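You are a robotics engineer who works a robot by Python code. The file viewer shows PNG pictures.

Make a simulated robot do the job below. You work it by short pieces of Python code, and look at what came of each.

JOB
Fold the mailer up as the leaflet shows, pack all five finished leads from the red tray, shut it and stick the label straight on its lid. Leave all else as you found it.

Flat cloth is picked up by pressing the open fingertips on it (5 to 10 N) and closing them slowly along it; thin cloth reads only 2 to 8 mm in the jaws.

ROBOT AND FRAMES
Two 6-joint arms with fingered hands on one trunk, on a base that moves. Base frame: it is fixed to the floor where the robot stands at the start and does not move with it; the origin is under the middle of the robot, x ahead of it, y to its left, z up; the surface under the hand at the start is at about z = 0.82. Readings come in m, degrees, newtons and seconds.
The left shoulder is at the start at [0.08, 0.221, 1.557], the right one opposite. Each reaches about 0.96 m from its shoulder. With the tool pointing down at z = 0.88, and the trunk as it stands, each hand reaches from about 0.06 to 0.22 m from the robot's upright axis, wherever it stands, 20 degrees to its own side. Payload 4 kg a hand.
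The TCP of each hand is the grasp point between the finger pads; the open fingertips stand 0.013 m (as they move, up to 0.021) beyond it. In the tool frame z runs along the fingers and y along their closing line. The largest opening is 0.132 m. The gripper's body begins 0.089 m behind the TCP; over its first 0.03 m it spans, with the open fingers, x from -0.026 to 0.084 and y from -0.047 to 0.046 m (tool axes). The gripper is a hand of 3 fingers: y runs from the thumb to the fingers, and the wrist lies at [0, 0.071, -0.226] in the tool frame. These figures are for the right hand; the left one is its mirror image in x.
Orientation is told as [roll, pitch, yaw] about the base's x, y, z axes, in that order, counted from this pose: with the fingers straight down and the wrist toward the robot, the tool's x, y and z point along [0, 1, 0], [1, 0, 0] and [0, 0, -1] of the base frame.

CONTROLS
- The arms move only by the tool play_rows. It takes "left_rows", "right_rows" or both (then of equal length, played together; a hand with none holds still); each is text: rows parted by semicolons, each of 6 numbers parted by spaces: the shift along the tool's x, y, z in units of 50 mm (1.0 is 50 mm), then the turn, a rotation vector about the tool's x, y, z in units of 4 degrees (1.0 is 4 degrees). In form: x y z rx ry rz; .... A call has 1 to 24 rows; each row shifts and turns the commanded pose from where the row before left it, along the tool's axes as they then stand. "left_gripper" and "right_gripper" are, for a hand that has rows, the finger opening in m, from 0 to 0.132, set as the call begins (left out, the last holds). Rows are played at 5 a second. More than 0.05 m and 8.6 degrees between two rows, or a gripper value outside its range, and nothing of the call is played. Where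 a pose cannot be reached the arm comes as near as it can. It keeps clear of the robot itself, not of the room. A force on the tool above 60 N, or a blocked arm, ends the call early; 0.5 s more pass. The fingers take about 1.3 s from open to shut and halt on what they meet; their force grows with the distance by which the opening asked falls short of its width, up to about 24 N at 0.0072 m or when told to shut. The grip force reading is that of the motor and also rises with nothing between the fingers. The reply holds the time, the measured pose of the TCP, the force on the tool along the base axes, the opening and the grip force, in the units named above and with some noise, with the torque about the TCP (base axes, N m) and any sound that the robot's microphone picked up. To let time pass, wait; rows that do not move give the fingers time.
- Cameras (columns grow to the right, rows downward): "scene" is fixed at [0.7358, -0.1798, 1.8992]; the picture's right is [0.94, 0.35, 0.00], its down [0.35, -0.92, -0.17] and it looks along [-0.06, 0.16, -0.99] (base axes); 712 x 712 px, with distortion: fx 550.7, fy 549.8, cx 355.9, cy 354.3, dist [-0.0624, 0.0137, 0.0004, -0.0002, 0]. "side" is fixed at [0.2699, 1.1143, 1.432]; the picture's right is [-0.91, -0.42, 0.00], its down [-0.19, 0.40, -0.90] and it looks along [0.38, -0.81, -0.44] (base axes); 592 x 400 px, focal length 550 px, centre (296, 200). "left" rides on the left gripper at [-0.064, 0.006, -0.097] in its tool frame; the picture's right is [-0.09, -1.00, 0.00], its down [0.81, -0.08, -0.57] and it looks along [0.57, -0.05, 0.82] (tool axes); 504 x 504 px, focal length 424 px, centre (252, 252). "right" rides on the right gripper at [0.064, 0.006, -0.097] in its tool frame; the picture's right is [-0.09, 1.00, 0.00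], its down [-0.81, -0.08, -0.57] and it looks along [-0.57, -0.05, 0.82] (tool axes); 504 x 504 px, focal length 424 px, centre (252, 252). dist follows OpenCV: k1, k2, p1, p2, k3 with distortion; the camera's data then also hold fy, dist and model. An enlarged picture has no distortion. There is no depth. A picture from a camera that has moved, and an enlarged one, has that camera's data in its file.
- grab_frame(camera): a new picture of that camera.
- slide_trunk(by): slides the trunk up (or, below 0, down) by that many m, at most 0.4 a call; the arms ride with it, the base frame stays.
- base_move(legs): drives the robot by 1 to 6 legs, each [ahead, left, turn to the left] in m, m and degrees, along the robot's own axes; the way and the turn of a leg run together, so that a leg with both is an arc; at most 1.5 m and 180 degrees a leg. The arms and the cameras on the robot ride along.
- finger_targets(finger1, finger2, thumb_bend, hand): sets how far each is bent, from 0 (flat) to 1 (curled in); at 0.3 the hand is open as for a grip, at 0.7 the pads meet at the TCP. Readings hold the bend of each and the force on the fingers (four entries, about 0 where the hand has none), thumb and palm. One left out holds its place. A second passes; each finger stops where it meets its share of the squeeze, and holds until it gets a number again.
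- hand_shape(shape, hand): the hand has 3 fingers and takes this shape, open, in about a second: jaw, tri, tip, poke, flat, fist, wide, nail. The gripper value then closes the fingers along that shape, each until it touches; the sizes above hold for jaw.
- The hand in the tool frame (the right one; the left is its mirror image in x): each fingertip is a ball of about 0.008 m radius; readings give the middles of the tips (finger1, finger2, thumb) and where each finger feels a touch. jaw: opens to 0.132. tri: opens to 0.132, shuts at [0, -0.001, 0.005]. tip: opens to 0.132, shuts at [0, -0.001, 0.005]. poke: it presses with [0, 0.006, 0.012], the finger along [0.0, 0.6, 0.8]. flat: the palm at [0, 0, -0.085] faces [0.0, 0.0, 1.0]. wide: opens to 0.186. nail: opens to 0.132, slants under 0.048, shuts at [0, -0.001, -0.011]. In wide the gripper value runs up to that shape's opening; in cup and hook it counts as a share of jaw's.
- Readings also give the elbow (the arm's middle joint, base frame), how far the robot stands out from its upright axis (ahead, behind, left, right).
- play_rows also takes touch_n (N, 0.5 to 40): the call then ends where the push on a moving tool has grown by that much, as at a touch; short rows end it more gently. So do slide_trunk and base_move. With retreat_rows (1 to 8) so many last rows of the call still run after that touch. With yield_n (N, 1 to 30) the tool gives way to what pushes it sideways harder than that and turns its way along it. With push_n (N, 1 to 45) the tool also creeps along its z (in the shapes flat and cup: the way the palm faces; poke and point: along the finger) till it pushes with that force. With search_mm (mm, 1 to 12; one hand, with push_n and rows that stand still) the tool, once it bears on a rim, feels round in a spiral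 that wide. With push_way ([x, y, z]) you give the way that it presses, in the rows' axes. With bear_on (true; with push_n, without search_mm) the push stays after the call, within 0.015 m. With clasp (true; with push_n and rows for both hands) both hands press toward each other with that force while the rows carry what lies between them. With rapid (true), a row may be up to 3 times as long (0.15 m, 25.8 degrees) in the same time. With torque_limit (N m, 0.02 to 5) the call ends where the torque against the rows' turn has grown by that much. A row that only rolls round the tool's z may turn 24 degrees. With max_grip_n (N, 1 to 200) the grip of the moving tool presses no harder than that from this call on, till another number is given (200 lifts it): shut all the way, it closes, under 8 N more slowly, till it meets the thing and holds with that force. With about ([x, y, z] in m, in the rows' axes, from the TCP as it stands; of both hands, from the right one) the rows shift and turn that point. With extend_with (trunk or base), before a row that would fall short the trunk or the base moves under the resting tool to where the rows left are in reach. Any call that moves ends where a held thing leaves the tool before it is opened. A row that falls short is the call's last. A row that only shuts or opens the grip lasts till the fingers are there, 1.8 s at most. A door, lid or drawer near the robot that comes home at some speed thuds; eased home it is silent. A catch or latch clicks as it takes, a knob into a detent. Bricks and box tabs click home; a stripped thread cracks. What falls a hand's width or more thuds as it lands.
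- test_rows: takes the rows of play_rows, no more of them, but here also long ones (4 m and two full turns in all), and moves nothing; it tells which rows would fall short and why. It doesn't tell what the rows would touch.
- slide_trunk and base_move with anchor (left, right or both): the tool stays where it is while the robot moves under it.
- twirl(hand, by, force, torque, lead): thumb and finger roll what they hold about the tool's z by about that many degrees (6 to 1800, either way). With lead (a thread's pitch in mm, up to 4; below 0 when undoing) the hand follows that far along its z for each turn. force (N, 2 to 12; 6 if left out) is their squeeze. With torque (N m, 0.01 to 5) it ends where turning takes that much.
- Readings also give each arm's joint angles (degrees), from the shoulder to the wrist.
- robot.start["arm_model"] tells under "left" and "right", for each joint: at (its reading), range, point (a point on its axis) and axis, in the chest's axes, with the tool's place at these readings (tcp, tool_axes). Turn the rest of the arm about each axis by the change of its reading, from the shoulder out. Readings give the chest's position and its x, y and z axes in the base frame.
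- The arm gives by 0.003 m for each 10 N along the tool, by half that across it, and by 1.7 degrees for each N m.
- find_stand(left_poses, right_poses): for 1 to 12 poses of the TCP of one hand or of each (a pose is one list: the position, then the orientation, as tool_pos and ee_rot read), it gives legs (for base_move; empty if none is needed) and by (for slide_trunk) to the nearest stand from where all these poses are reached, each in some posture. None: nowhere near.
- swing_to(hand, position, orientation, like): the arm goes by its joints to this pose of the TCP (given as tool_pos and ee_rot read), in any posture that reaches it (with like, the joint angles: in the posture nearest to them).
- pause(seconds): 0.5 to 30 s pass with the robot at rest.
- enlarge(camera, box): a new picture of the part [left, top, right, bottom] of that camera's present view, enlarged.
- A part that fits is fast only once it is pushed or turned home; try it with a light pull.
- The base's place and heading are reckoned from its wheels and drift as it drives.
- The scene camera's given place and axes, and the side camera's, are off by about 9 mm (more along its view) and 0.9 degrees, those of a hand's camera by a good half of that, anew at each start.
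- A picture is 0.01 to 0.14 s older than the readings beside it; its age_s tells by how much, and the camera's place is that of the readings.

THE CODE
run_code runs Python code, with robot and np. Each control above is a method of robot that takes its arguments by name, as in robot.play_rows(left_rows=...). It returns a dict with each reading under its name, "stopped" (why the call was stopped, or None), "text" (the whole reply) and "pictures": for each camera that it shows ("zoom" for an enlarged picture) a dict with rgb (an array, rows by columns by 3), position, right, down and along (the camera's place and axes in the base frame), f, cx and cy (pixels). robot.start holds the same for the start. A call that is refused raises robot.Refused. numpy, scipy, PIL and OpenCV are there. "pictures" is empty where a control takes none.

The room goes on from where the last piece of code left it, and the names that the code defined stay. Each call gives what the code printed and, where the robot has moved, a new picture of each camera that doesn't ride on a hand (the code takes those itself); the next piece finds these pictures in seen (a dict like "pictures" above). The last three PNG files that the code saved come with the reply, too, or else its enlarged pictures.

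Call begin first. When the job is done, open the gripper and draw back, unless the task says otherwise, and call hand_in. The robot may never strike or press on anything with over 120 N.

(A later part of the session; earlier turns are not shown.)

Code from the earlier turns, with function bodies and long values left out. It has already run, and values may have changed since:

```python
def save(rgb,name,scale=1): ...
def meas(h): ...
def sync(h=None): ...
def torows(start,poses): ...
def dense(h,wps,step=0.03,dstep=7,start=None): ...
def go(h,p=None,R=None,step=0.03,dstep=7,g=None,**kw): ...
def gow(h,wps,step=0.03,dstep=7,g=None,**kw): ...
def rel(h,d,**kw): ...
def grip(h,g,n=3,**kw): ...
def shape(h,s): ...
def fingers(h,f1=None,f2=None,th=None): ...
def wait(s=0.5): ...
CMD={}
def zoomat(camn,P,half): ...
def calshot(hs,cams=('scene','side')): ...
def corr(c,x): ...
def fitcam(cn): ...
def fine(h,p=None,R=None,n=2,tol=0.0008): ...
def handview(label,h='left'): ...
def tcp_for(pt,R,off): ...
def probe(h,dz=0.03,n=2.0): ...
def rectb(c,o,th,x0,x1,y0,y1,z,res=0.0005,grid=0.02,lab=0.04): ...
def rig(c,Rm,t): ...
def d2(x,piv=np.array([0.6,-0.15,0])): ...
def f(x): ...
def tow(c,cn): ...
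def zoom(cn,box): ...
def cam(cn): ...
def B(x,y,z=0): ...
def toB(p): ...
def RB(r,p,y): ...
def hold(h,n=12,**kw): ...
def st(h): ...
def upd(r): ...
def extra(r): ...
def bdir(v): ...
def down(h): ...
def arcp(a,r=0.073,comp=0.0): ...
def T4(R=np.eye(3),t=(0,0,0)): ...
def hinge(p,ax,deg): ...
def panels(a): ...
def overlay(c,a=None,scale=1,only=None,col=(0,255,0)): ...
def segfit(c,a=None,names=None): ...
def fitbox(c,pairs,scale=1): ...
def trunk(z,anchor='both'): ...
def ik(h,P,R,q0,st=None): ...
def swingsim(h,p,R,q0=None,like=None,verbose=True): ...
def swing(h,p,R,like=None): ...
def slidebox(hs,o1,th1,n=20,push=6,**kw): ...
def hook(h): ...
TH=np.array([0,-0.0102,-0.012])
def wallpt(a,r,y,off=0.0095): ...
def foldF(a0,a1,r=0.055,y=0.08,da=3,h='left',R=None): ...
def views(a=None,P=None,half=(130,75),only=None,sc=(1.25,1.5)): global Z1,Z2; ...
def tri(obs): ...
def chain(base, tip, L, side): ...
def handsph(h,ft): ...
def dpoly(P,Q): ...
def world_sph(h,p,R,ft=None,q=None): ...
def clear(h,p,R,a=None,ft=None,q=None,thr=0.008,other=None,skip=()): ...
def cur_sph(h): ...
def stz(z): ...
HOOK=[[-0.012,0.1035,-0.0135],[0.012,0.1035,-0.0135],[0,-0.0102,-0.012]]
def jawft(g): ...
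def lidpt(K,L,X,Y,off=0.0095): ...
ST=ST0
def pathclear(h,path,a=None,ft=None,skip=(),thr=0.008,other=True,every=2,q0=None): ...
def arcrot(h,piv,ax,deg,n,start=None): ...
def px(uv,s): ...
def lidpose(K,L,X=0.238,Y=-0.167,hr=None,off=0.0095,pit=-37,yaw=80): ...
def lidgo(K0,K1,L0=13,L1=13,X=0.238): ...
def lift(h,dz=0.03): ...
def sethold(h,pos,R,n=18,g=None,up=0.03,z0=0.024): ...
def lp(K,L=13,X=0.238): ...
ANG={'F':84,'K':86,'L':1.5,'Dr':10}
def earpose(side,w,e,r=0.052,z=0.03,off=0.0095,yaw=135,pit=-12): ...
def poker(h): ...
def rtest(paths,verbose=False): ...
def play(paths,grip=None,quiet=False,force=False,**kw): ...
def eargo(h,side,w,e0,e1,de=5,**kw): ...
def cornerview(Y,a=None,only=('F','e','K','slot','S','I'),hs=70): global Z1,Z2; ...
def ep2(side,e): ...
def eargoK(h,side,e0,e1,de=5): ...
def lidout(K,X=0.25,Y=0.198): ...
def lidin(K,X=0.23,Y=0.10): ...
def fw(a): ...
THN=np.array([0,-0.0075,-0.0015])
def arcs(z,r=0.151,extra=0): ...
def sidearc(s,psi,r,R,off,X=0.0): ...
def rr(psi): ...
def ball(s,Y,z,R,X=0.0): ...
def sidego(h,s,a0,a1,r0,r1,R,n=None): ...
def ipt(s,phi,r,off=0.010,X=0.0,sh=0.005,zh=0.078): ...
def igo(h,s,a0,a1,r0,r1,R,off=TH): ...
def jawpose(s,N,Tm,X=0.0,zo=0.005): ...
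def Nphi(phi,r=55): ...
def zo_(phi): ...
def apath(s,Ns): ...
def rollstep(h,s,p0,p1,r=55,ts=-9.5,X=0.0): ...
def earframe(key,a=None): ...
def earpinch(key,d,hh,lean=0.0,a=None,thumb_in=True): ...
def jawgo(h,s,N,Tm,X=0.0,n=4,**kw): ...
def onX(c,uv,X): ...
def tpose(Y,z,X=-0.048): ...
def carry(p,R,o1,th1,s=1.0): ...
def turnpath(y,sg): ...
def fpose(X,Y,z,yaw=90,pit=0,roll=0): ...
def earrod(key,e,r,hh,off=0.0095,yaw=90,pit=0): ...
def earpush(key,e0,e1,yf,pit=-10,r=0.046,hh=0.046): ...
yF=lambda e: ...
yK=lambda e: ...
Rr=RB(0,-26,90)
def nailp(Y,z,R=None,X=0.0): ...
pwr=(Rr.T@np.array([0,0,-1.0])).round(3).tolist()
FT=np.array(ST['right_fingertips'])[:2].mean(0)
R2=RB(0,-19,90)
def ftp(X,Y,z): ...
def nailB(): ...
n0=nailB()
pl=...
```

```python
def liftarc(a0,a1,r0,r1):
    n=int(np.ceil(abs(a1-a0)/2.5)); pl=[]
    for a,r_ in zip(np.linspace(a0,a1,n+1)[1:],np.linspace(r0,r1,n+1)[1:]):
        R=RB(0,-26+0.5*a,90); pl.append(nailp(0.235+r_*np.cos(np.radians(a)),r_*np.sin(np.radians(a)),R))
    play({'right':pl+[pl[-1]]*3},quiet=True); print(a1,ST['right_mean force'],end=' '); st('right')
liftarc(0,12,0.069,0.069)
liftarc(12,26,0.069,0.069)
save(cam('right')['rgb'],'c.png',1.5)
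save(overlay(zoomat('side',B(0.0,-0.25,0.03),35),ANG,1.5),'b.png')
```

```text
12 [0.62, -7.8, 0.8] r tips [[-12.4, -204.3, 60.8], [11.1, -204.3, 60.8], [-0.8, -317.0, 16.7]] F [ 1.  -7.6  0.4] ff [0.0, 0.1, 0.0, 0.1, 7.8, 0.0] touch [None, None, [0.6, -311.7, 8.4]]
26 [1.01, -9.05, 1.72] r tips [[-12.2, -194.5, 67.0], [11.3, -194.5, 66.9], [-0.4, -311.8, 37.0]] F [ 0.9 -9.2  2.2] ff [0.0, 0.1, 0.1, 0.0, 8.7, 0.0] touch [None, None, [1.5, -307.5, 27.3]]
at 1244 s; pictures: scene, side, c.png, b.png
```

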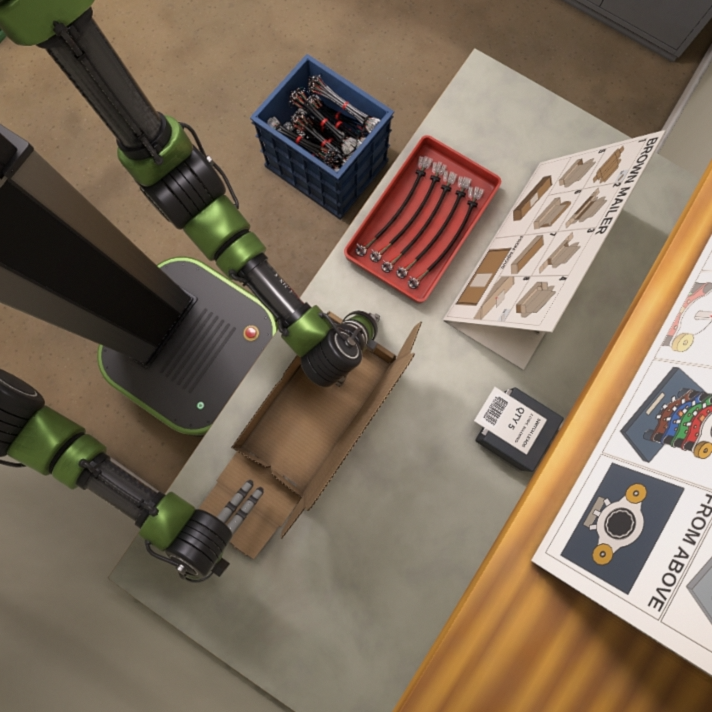

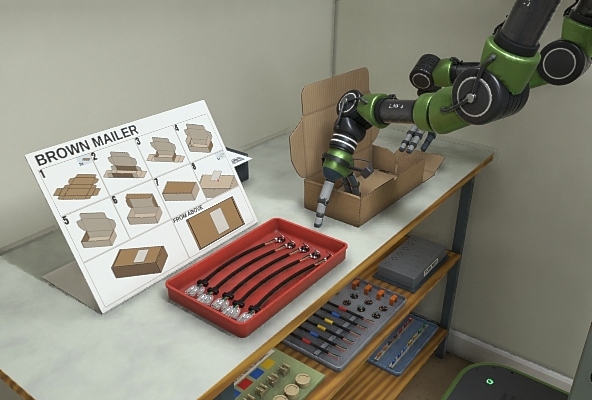

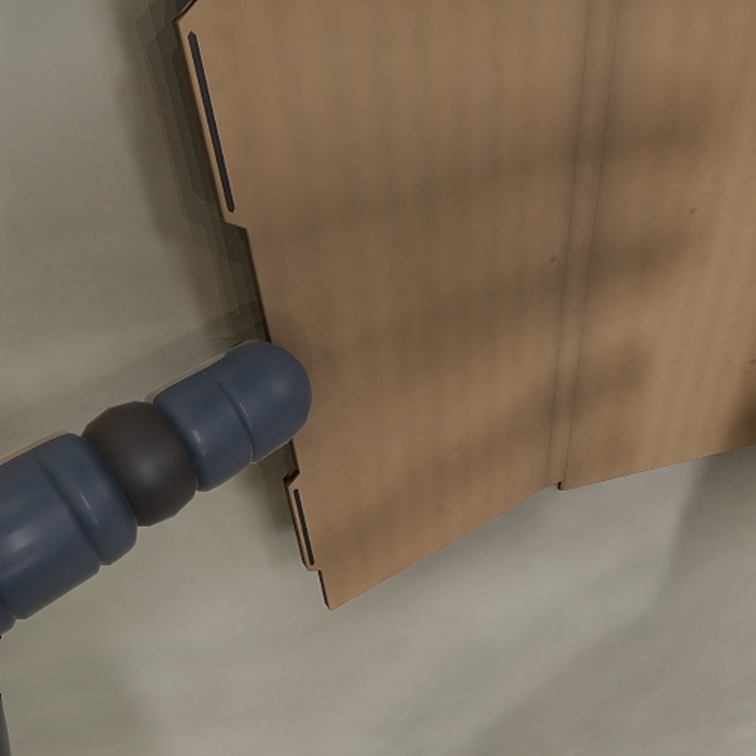

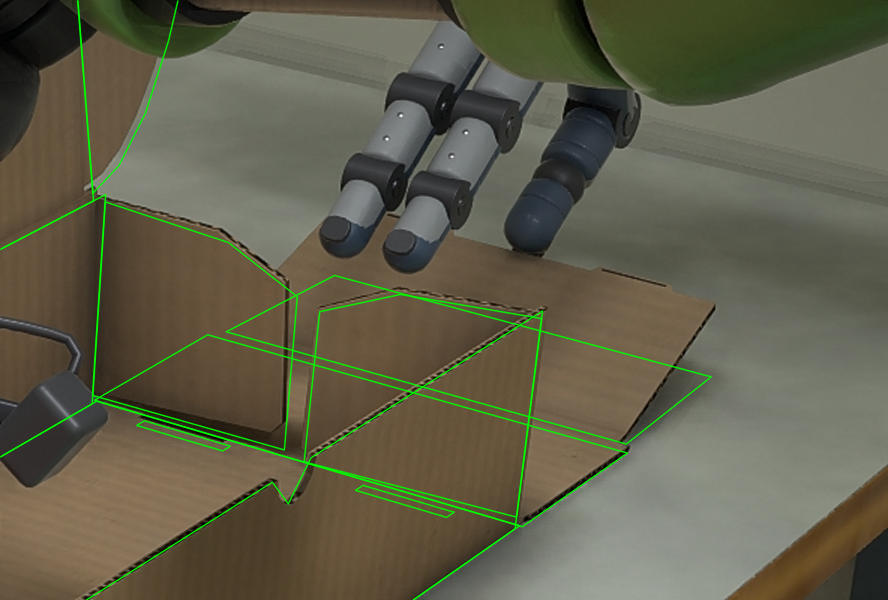

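```python
def liftarc(a0,a1,r0,r1):
    n=int(np.ceil(abs(a1-a0)/2.5)); pl=[]
    for a,r_ in zip(np.linspace(a0,a1,n+1)[1:],np.linspace(r0,r1,n+1)[1:]):
        R=RB(0,np.interp(a,[0,26,56],[-26,-13,-6]),90); pl.append(nailp(0.235+r_*np.cos(np.radians(a)),r_*np.sin(np.radians(a)),R))
    play({'right':pl+[pl[-1]]*3},quiet=True); print(a1,ST['right_mean force'],end=' '); st('right')
liftarc(26,40,0.069,0.069)
liftarc(40,52,0.069,0.070)
save(cam('right')['rgb'],'c.png',1.5)
save(overlay(zoomat('side',B(0.0,-0.25,0.03),35),ANG,1.5),'b.png')
```

```text
40 [0.12, -11.41, 4.7] r tips [[-12.7, -184.1, 74.6], [10.8, -184.1, 74.6], [-0.7, -304.0, 51.5]] F [  0.7 -11.    4.5] ff [0.0, 0.1, 0.0, 0.0, 12.2, 0.1] touch [None, None, [2.9, -300.8, 41.4]]
52 [0.64, -11.3, 8.42] r tips [[-11.0, -171.2, 80.0], [12.5, -171.3, 80.0], [-0.3, -292.1, 62.3]] F [  1.9 -10.5   8. ] ff [0.0, 0.1, 0.1, 0.0, 13.8, 0.1] touch [None, None, [1.7, -288.8, 52.5]]
at 1248 s; pictures: scene, side, c.png, b.png
```

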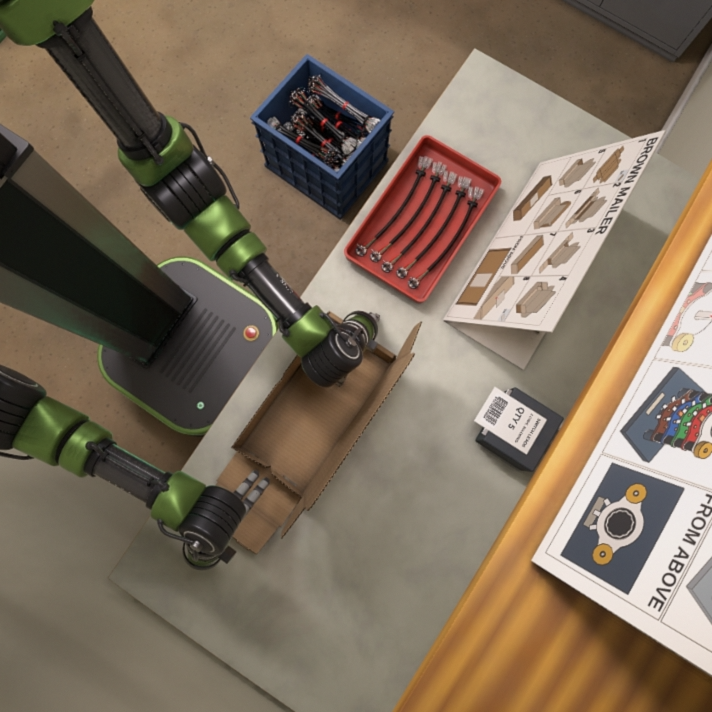

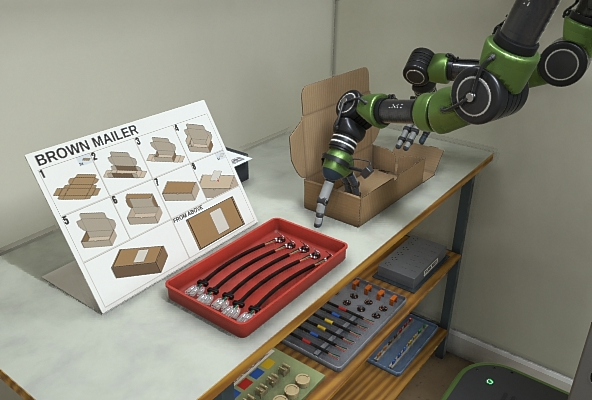

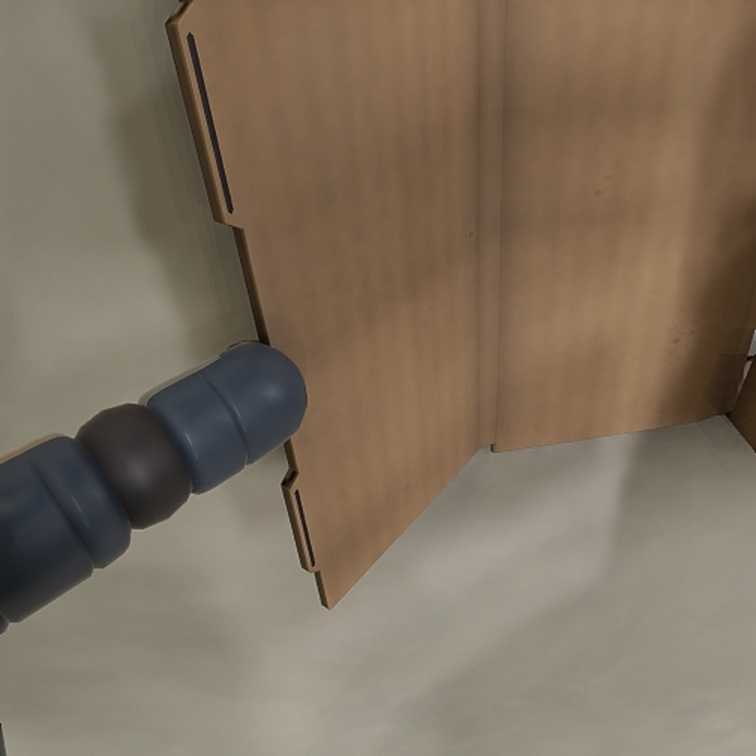

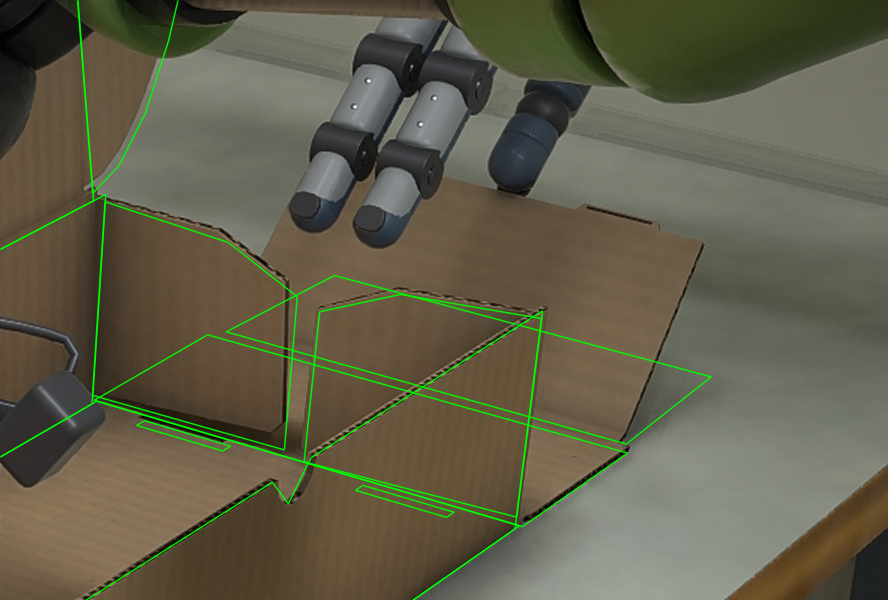

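```python
liftarc(52,66,0.070,0.073)
a=np.radians(60); R=CMD['right'][1]
gow('right',[nailp(0.235+0.09*np.cos(a),0.09*np.sin(a),R),ball(-1,0.335,0.07,RB(0,-15,90)),ball(-1,0.335,0.03,Rr),ball(-1,0.332,0.013,Rr)],step=0.012,quiet=True); fine('right'); st('right')
ANG['Ir']=20
save(overlay(cam('right'),ANG,1.5,('S','I')),'c.png')
save(overlay(zoomat('side',B(0.0,-0.25,0.03),35),ANG,1.5),'b.png')
```

```text
66 [-0.04, -5.02, 7.72] r tips [[-12.2, -156.3, 90.3], [11.3, -156.3, 90.2], [-0.8, -271.6, 78.3]] F [ 1.4 -4.3  7.8] ff [0.1, 0.0, 0.0, 0.1, 8.9, 0.1] touch [None, None, [3.0, -268.1, 67.6]]
r tips [[-11.6, -228.5, 66.0], [11.9, -228.4, 66.0], [1.2, -331.0, 13.5]] F [-0.7  0.5 -1.1] ff [0.0, 0.0, 0.0, 0.1, 0.1, 0.1] touch None
at 1255 s; pictures: scene, side, c.png, b.png
```

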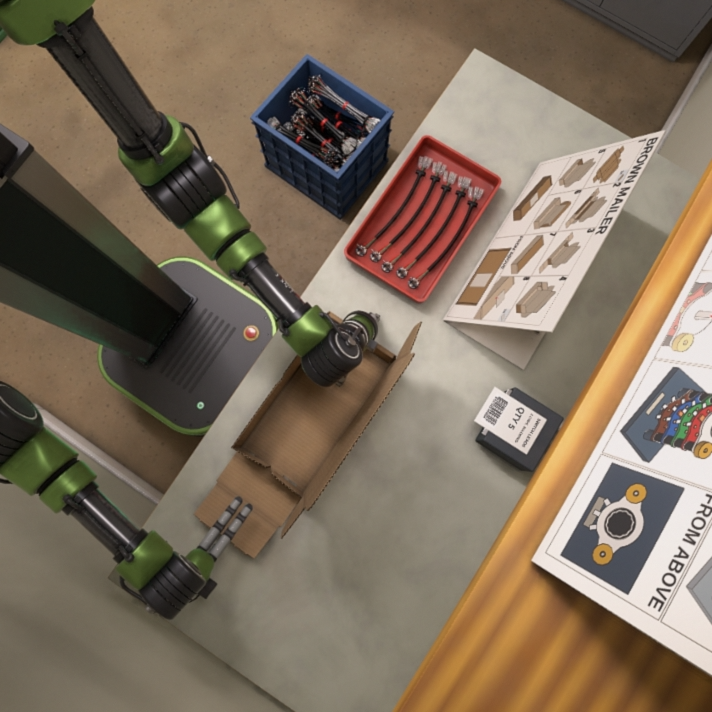

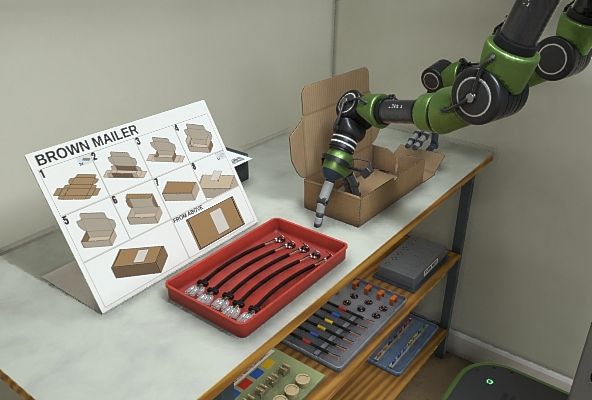

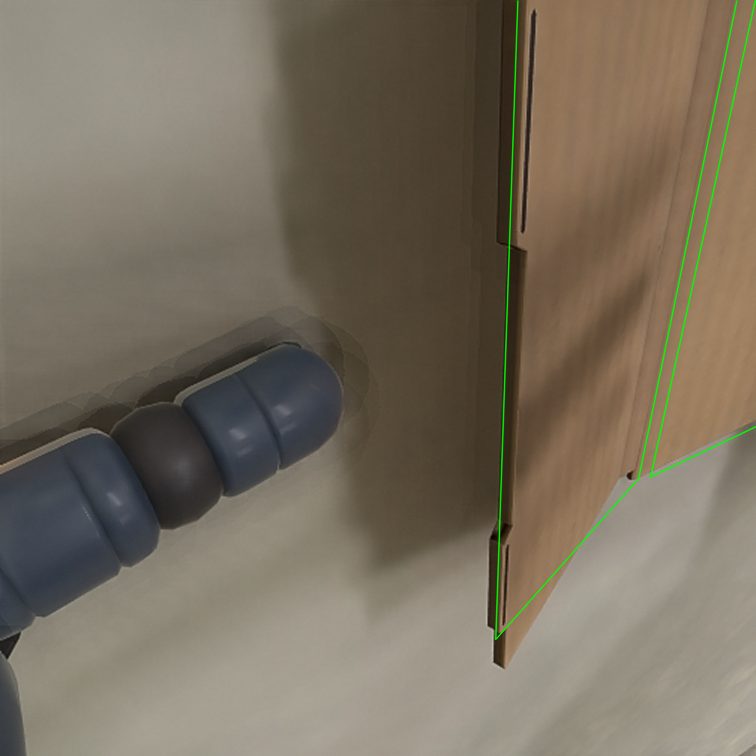

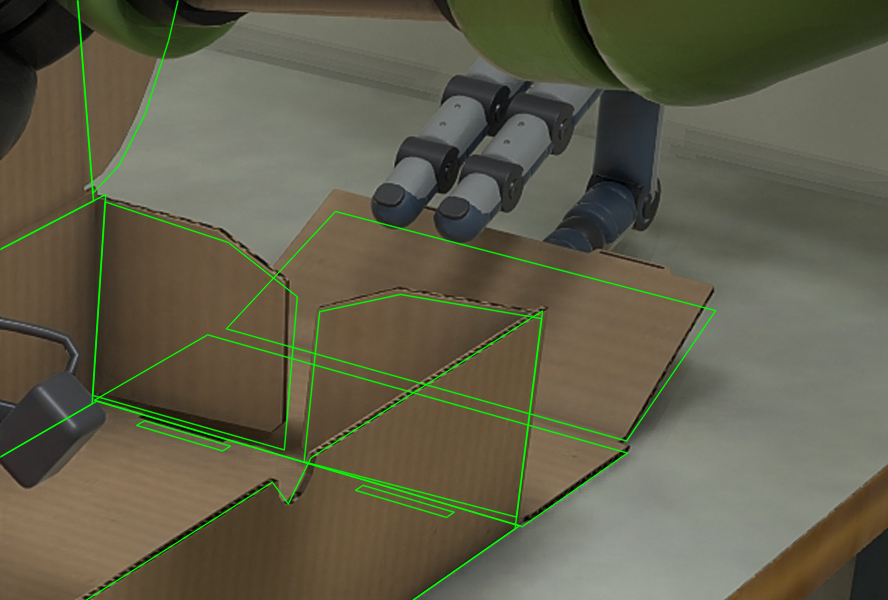

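```python
gow('right',[ball(-1,0.283,0.013,Rr)],step=0.008,quiet=True); st('right')
sidego('right',-1,6,25,.124,.118,Rr)
sidego('right',-1,25,55,.118,.118,Rr)
sidego('right',-1,55,80,.118,.119,Rr)
ANG.update(Sr=68,Ir=38)
cornerview(-0.16,hs=80)
```

```text
r tips [[-10.7, -179.4, 65.1], [12.8, -179.3, 65.1], [2.0, -281.8, 12.6]] F [ 0.8  0.6 -0.1] ff [0.0, 0.0, 0.0, 0.0, 0.2, 0.1] touch None
25 [-0.42, -0.97, -0.71] r tips [[-11.2, -162.0, 104.6], [12.3, -161.9, 104.6], [1.7, -266.1, 52.4]] F [-0.3 -1.1 -0.3] ff [0.0, 0.1, 0.0, 0.0, 1.2, 0.1] touch [None, None, [1.0, -258.9, 56.4]]
55 [-0.8, -1.39, -0.53] r tips [[-10.5, -123.3, 149.4], [13.0, -123.2, 149.4], [2.4, -227.3, 97.2]] F [-0.1 -0.9  0. ] ff [0.0, 0.1, 0.1, 0.1, 1.2, 0.0] touch [None, None, [1.9, -217.6, 96.2]]
80 [-0.07, -1.07, -0.01] r tips [[-12.6, -76.0, 172.5], [10.9, -75.9, 172.5], [0.4, -180.1, 120.3]] F [-0.6 -1.6  0. ] ff [0.0, 0.0, 0.0, 0.0, 0.9, 0.0] touch [None, None, [3.8, -172.4, 111.7]]
at 1264 s; pictures: scene, side, a.png, b.png
```

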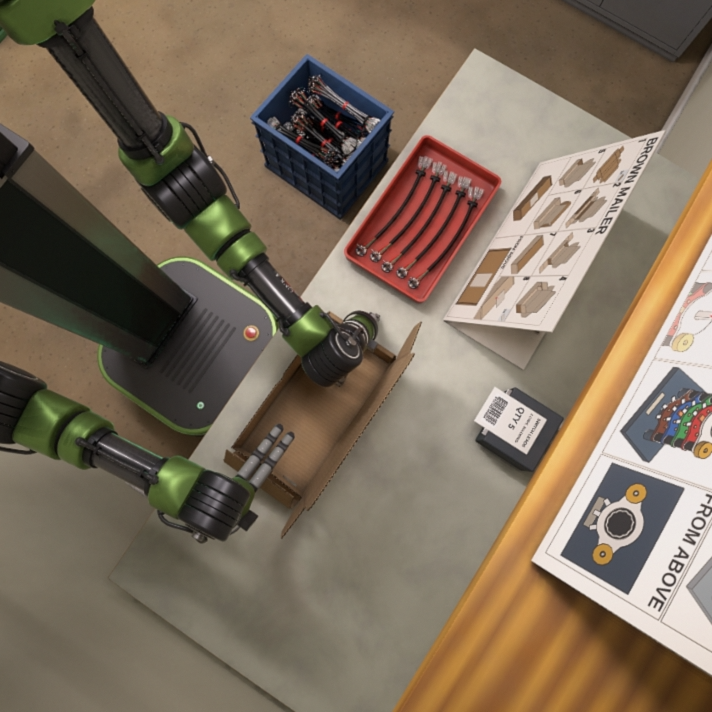

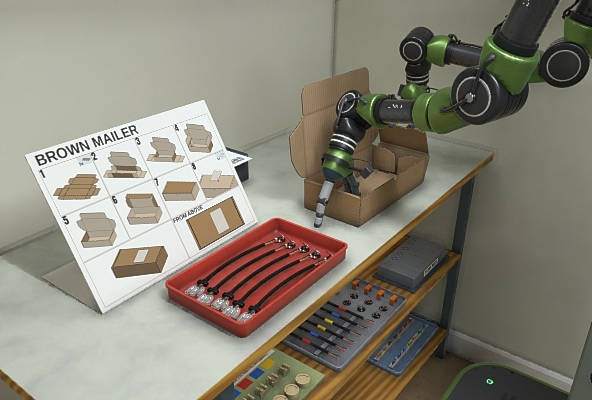

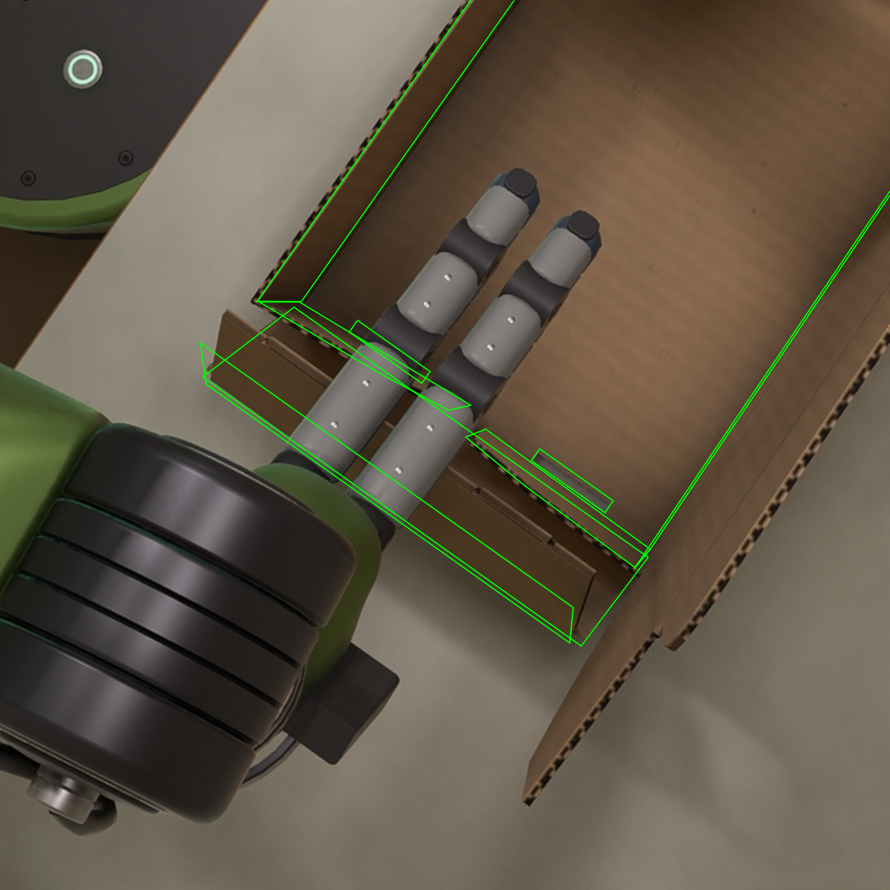

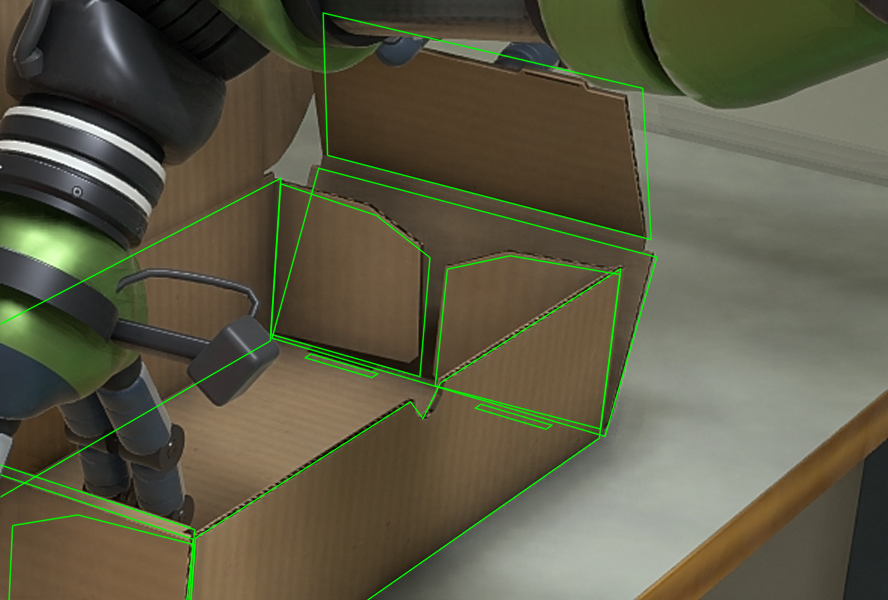

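```python
sidego('right',-1,80,98,.119,.112,Rr)
Rr2=RB(0,-12,90)
def igo2(h,s,a0,a1,r0,r1,p0,p1):
    n=int(np.ceil(abs(a1-a0)/4))
    pl=[(tcp_for(ipt(s,a,r),RB(0,pp,-90*s),TH),RB(0,pp,-90*s)) for a,r,pp in zip(np.linspace(a0,a1,n+1)[1:],np.linspace(r0,r1,n+1)[1:],np.linspace(p0,p1,n+1)[1:])]
    play({h:pl+[pl[-1]]*3},quiet=True); print(a1,ST[h+'_mean force'],end=' '); st(h)
igo2('right',-1,36,55,0.034,0.029,-26,-20)
igo2('right',-1,55,80,0.029,0.026,-20,-12)
igo2('right',-1,80,100,0.026,0.026,-12,-6)
ANG.update(Sr=90,Ir=100)
cornerview(-0.14,hs=70)
save(np.clip(cam('right')['rgb']*1.3,0,255).astype(np.uint8),'c.png',1.5)
```

```text
98 [-0.31, -0.73, 1.13] r tips [[-11.9, -38.8, 166.1], [11.6, -38.7, 166.2], [0.1, -140.3, 115.7]] F [ 1.6 -0.7  0.9] ff [0.1, 0.1, 0.0, 0.0, 1.6, 0.0] touch [None, None, [1.4, -134.7, 106.5]]
55 [-0.63, -0.68, 2.9] r tips [[-11.1, -26.9, 144.1], [12.4, -26.9, 144.1], [1.4, -134.0, 103.9]] F [-1.5 -0.2  3.2] ff [0.1, 0.0, 0.0, 0.0, 2.8, 0.0] touch [None, None, [1.1, -127.8, 96.4]]
80 [0.36, -0.82, 3.39] r tips [[-11.8, -16.6, 119.1], [11.7, -16.6, 119.2], [0.1, -128.4, 94.5]] F [0.5 0.3 2.7] ff [0.1, 0.1, 0.1, 0.1, 3.0, 0.1] touch [None, None, [-2.9, -123.6, 85.4]]
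100 [0.41, -0.5, 3.01] r tips [[-11.5, -12.0, 98.5], [12.0, -12.1, 98.5], [0.3, -125.8, 85.5]] F [0.2 0.4 3.7] ff [0.1, 0.1, 0.0, 0.0, 3.0, 0.1] touch [None, None, [-0.6, -121.8, 76.1]]
at 1272 s; pictures: scene, side, a.png, b.png, c.png
```

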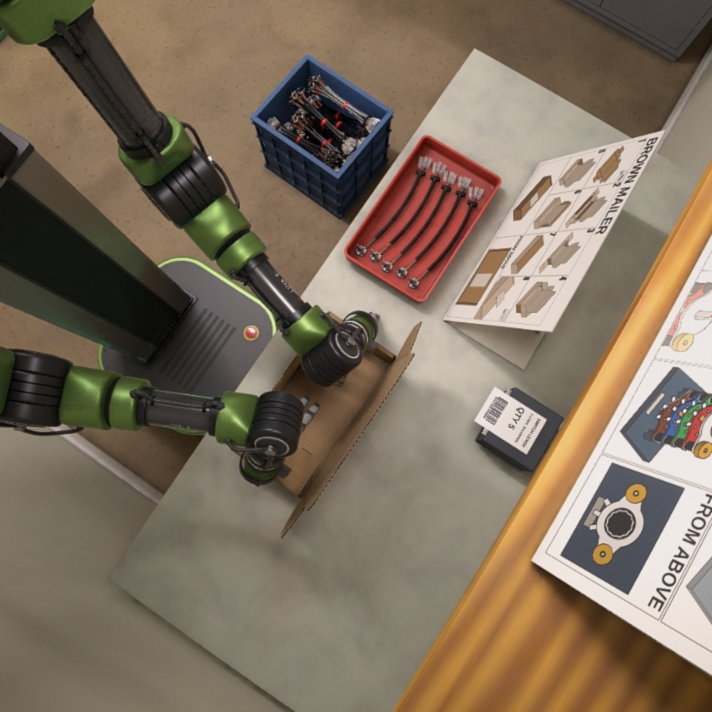

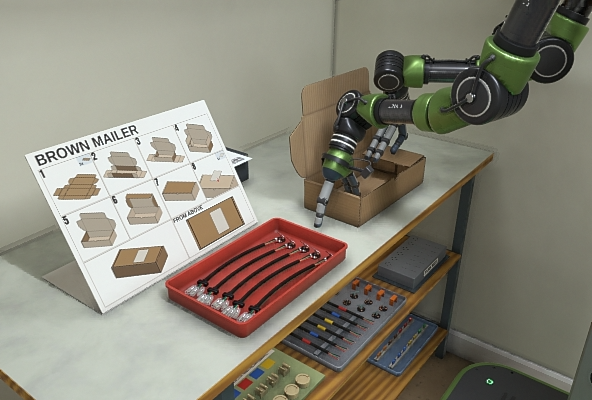

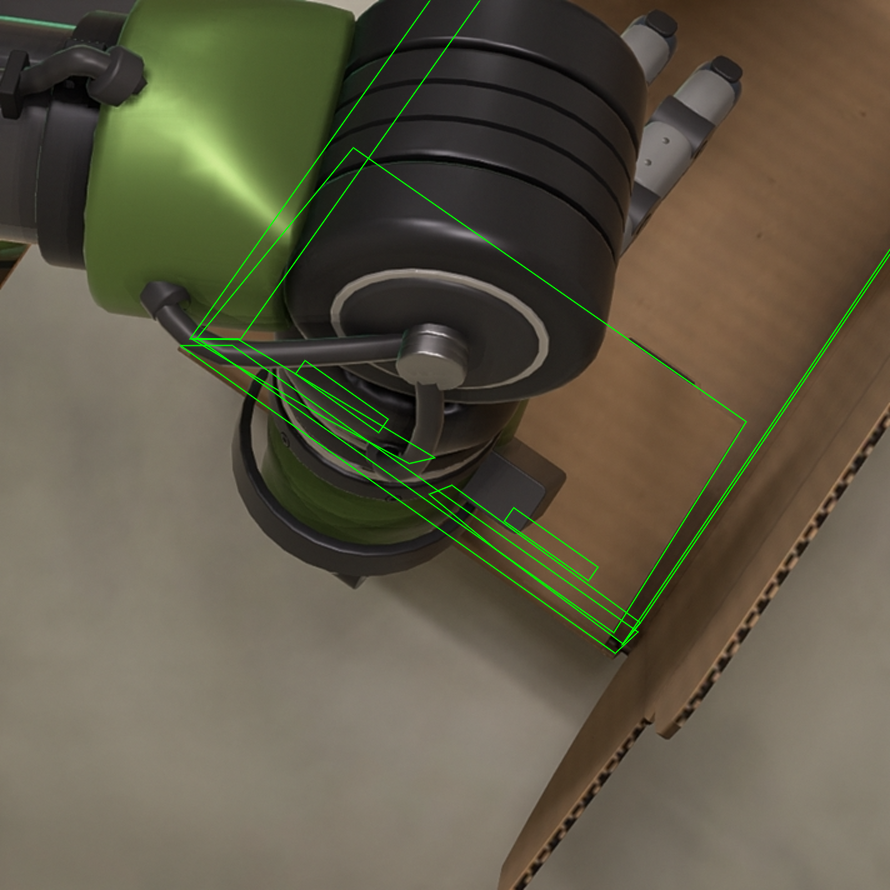

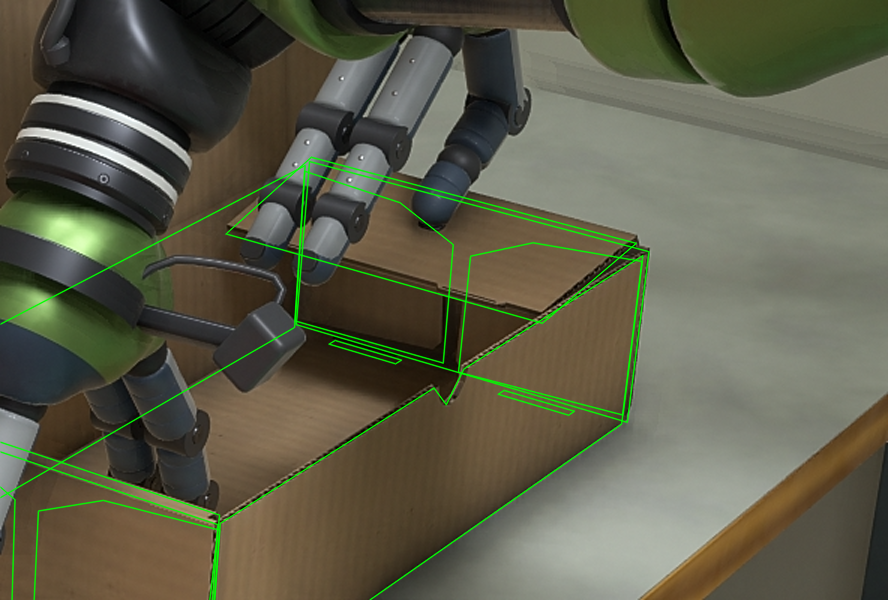

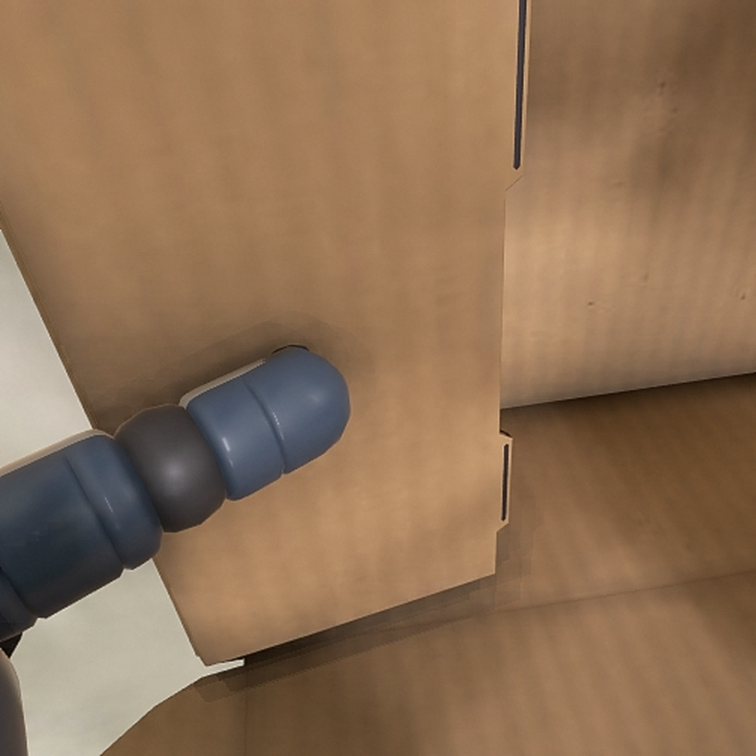

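```python
igo2('right',-1,100,118,0.026,0.022,-6,-6)
Z2=zoomat('side',B(-0.03,-0.15,0.06),25); save(Z2['rgb'],'c.png',1.5)
gow('right',[ball(-1,0.135,0.095,RB(0,-10,90)),ball(-1,0.150,0.120,RB(0,-18,90)),ball(-1,0.180,0.140,Rr),ball(-1,0.205,0.165,Rr),ball(-1,0.235,0.21,Rr)],step=0.008)
shape('right','jaw'); grip('right',0.059,5,quiet=True); wait(0.5)
ANG.update(Sr=68,Ir=72)
cornerview(-0.16,hs=80); st('left')
```

```text
118 [0.24, 0.66, 3.54] r tips [[-10.4, -14.1, 91.4], [13.1, -14.2, 91.5], [1.6, -127.0, 78.8]] F [0.3 0.1 3.5] ff [0.0, 0.1, 0.1, 0.0, 3.4, 0.0] touch [None, None, [0.6, -129.4, 70.9]]
l tips [[-9.3, 60.7, 8.7], [14.1, 61.9, 9.4], [-0.3, 209.9, 8.5]] F [-1.2  3.1 24.9] ff [14.9, 10.1, 0.0, 0.1, 0.7, 0.0] touch [[-8.9, 57.7, 2.7], [13.9, 58.4, 3.9], [-0.7, 210.7, 0.4]]
at 1283 s; pictures: scene, side, c.png, a.png, b.png
```

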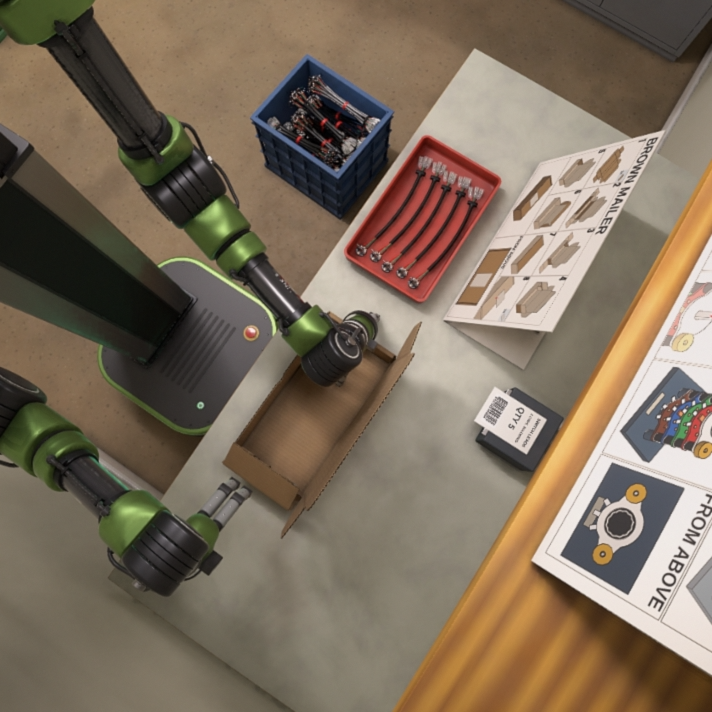

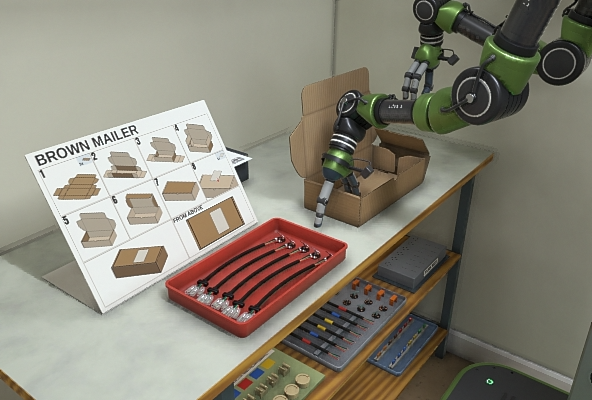

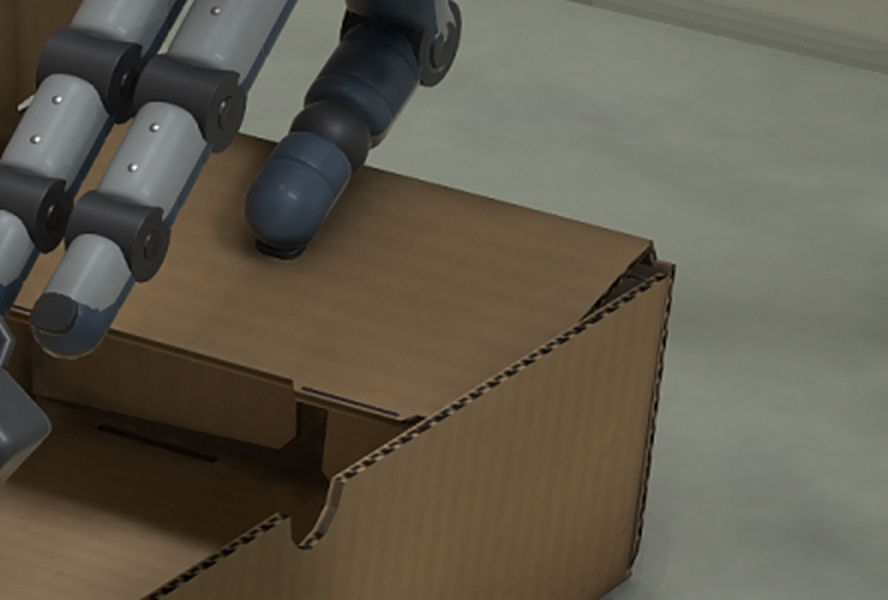

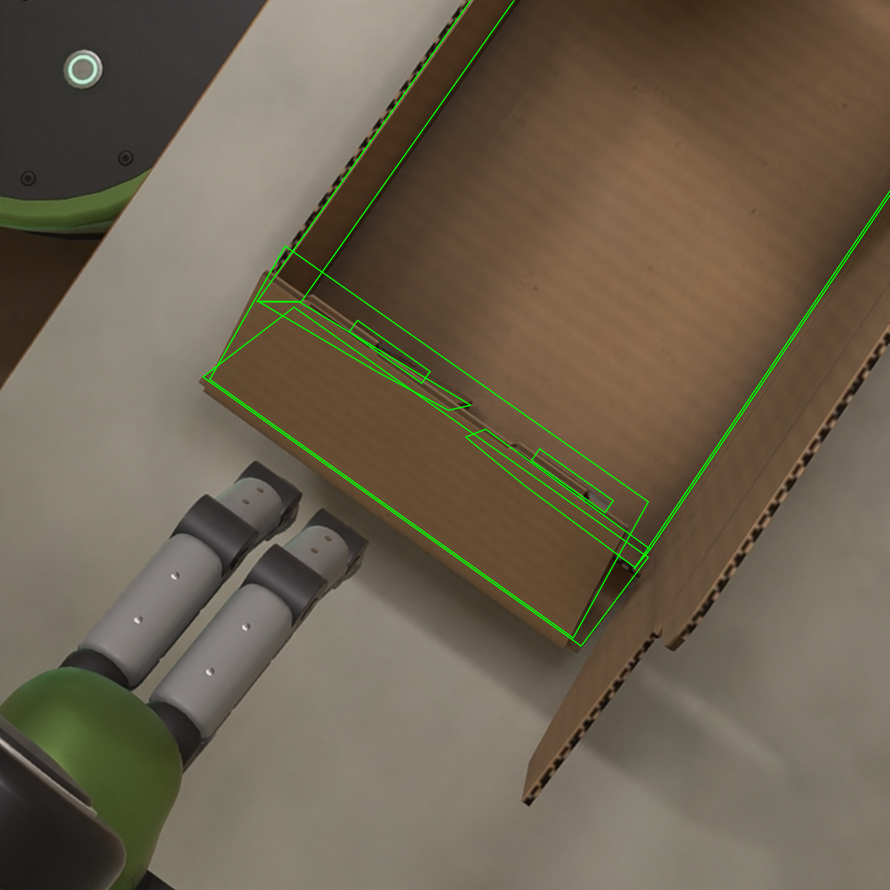

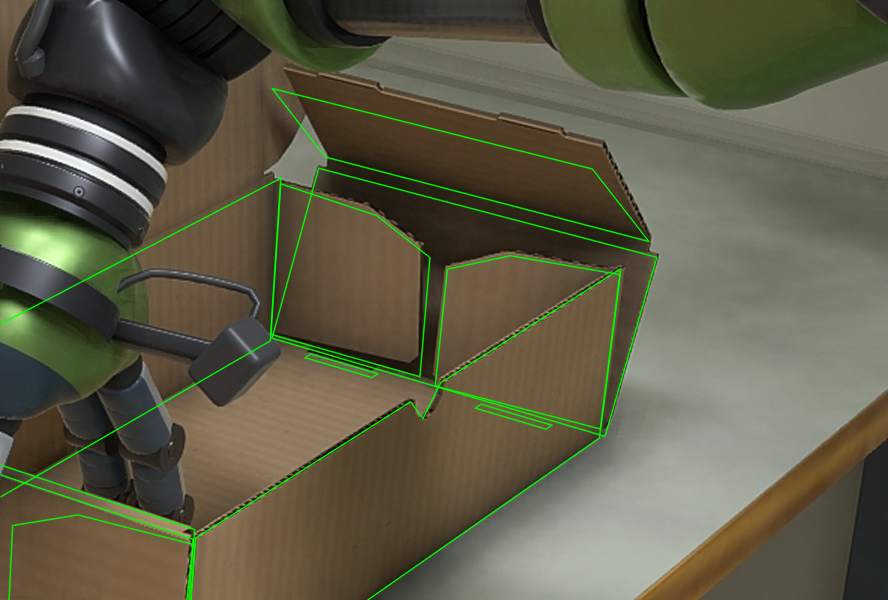

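```python
ANG.update(Sr=67,Ir=65)
pl=apath(-1,[(-25,165),(-10,134),(20,122),Nphi(60),Nphi(90)])+[jawpose(-1,Nphi(phi),[-9.5,zo_(phi)])[:2] for phi in (110,130,150,180)]
pathclear('right',dense('right',pl),ANG,jawft(0.059),skip=('Sr','Ir'),thr=0.012)
gow('right',apath(-1,[(-25,165),(-10,134)]),step=0.012,quiet=True); fine('right'); st('right')
for Ns in ([(5,127),(22,121)],[Nphi(60),Nphi(75)],[Nphi(82),Nphi(90)]):
    d=dense('right',apath(-1,Ns),step=0.004); play({'right':d+[d[-1]]*3},quiet=True); print(ST['right_mean force'],end=' '); st('right')
for a,b in ((90,110),(110,124),(124,136),(136,147)):
    rollstep('right',-1,a,b)
    if abs(ST['right_mean force'][2])>6: break
ANG.update(Sr=90,Ir=b)
cornerview(-0.14,hs=70)
save(np.clip(cam('right')['rgb']*1.3,0,255).astype(np.uint8),'c.png',1.5)
```

```text
path right err 0 qmin [ -25.    6.    0.   63.  -36. -108.  -92.] qmax [ -3.  15.   0. 101. -18. -96. -64.] {'thTIP/eFr': 9, 'thTIP/eKr': 6, 'wrist/other wrist': 20, 'f0TIP/base': 9, 'f1TIP/base': 9}
r tips [[-12.1, -167.6, 134.9], [12.2, -167.0, 135.6], [-0.0, -239.9, 108.3]] F [0.4 0.4 0.2] ff [0.0, 0.0, 0.1, 0.0, 0.0, 0.0] touch None
[0.15, -0.18, 0.49] r tips [[-12.9, -134.7, 121.7], [11.4, -134.1, 122.4], [-0.8, -207.0, 95.1]] F [ 0.3 -0.2  0.4] ff [0.0, 0.2, 0.0, 0.0, 0.0, 0.0] touch [None, [14.5, -131.3, 113.8], None]
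[-0.62, 0.36, 0.39] r tips [[-12.7, -101.1, 99.7], [11.6, -100.5, 100.4], [-0.6, -173.4, 73.1]] F [-0.3 -0.2  1.3] ff [0.1, 0.7, 0.0, 0.0, 0.1, 0.1] touch [None, [12.6, -98.0, 90.8], None]
[-0.42, -0.97, 1.83] r tips [[-11.7, -96.9, 86.8], [13.6, -97.9, 86.5], [0.4, -169.2, 60.2]] F [-0.2 -0.3  0.9] ff [0.6, 0.5, 0.0, 0.1, 0.6, 0.1] touch [[-9.6, -93.2, 78.3], [14.7, -93.3, 78.4], [0.8, -161.9, 61.4]]
110 54.8 0.052 [0.29, -2.91, 3.54]  r tips [[-11.8, -97.9, 68.6], [11.7, -97.9, 68.4], [0.3, -166.8, 58.4]] F [ 0.4 -3.3  2.3] ff [0.0, 1.0, 0.1, 0.0, 2.6, 0.1] touch [None, [11.9, -96.5, 59.9], [-0.6, -159.4, 57.6]]
124 50.1 0.0511 [0.1, -2.01, 2.78]  r tips [[-11.8, -102.4, 53.9], [11.4, -102.9, 53.8], [-0.9, -169.3, 49.7]] F [ 0.7 -1.6  2.9] ff [0.7, 0.8, 0.0, 0.0, 2.1, 0.0] touch [[-12.5, -105.7, 47.9], [10.3, -105.5, 46.1], [-1.4, -161.4, 49.7]]
136 44.1 0.045 [-0.15, -4.09, 4.6]  r tips [[-14.5, -107.9, 44.9], [10.1, -108.6, 45.0], [-2.8, -168.2, 43.5]] F [ 0.4 -1.7  2.3] ff [0.5, 0.5, 0.1, 0.1, 2.1, 0.0] touch [[-14.4, -113.7, 40.5], [9.4, -113.7, 38.8], [-2.6, -161.7, 43.8]]
147 36.9 0.038 [-0.97, -3.76, 4.67]  r tips [[-13.1, -116.8, 35.5], [11.1, -116.3, 35.0], [-0.7, -168.7, 35.6]] F [ 0.1 -1.6  3.3] ff [0.4, 0.7, 0.0, 0.0, 2.3, 0.0] touch [[-11.7, -122.4, 31.3], [11.4, -122.3, 31.0], [-0.4, -160.8, 35.9]]
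at 1301 s; pictures: scene, side, a.png, b.png, c.png
```

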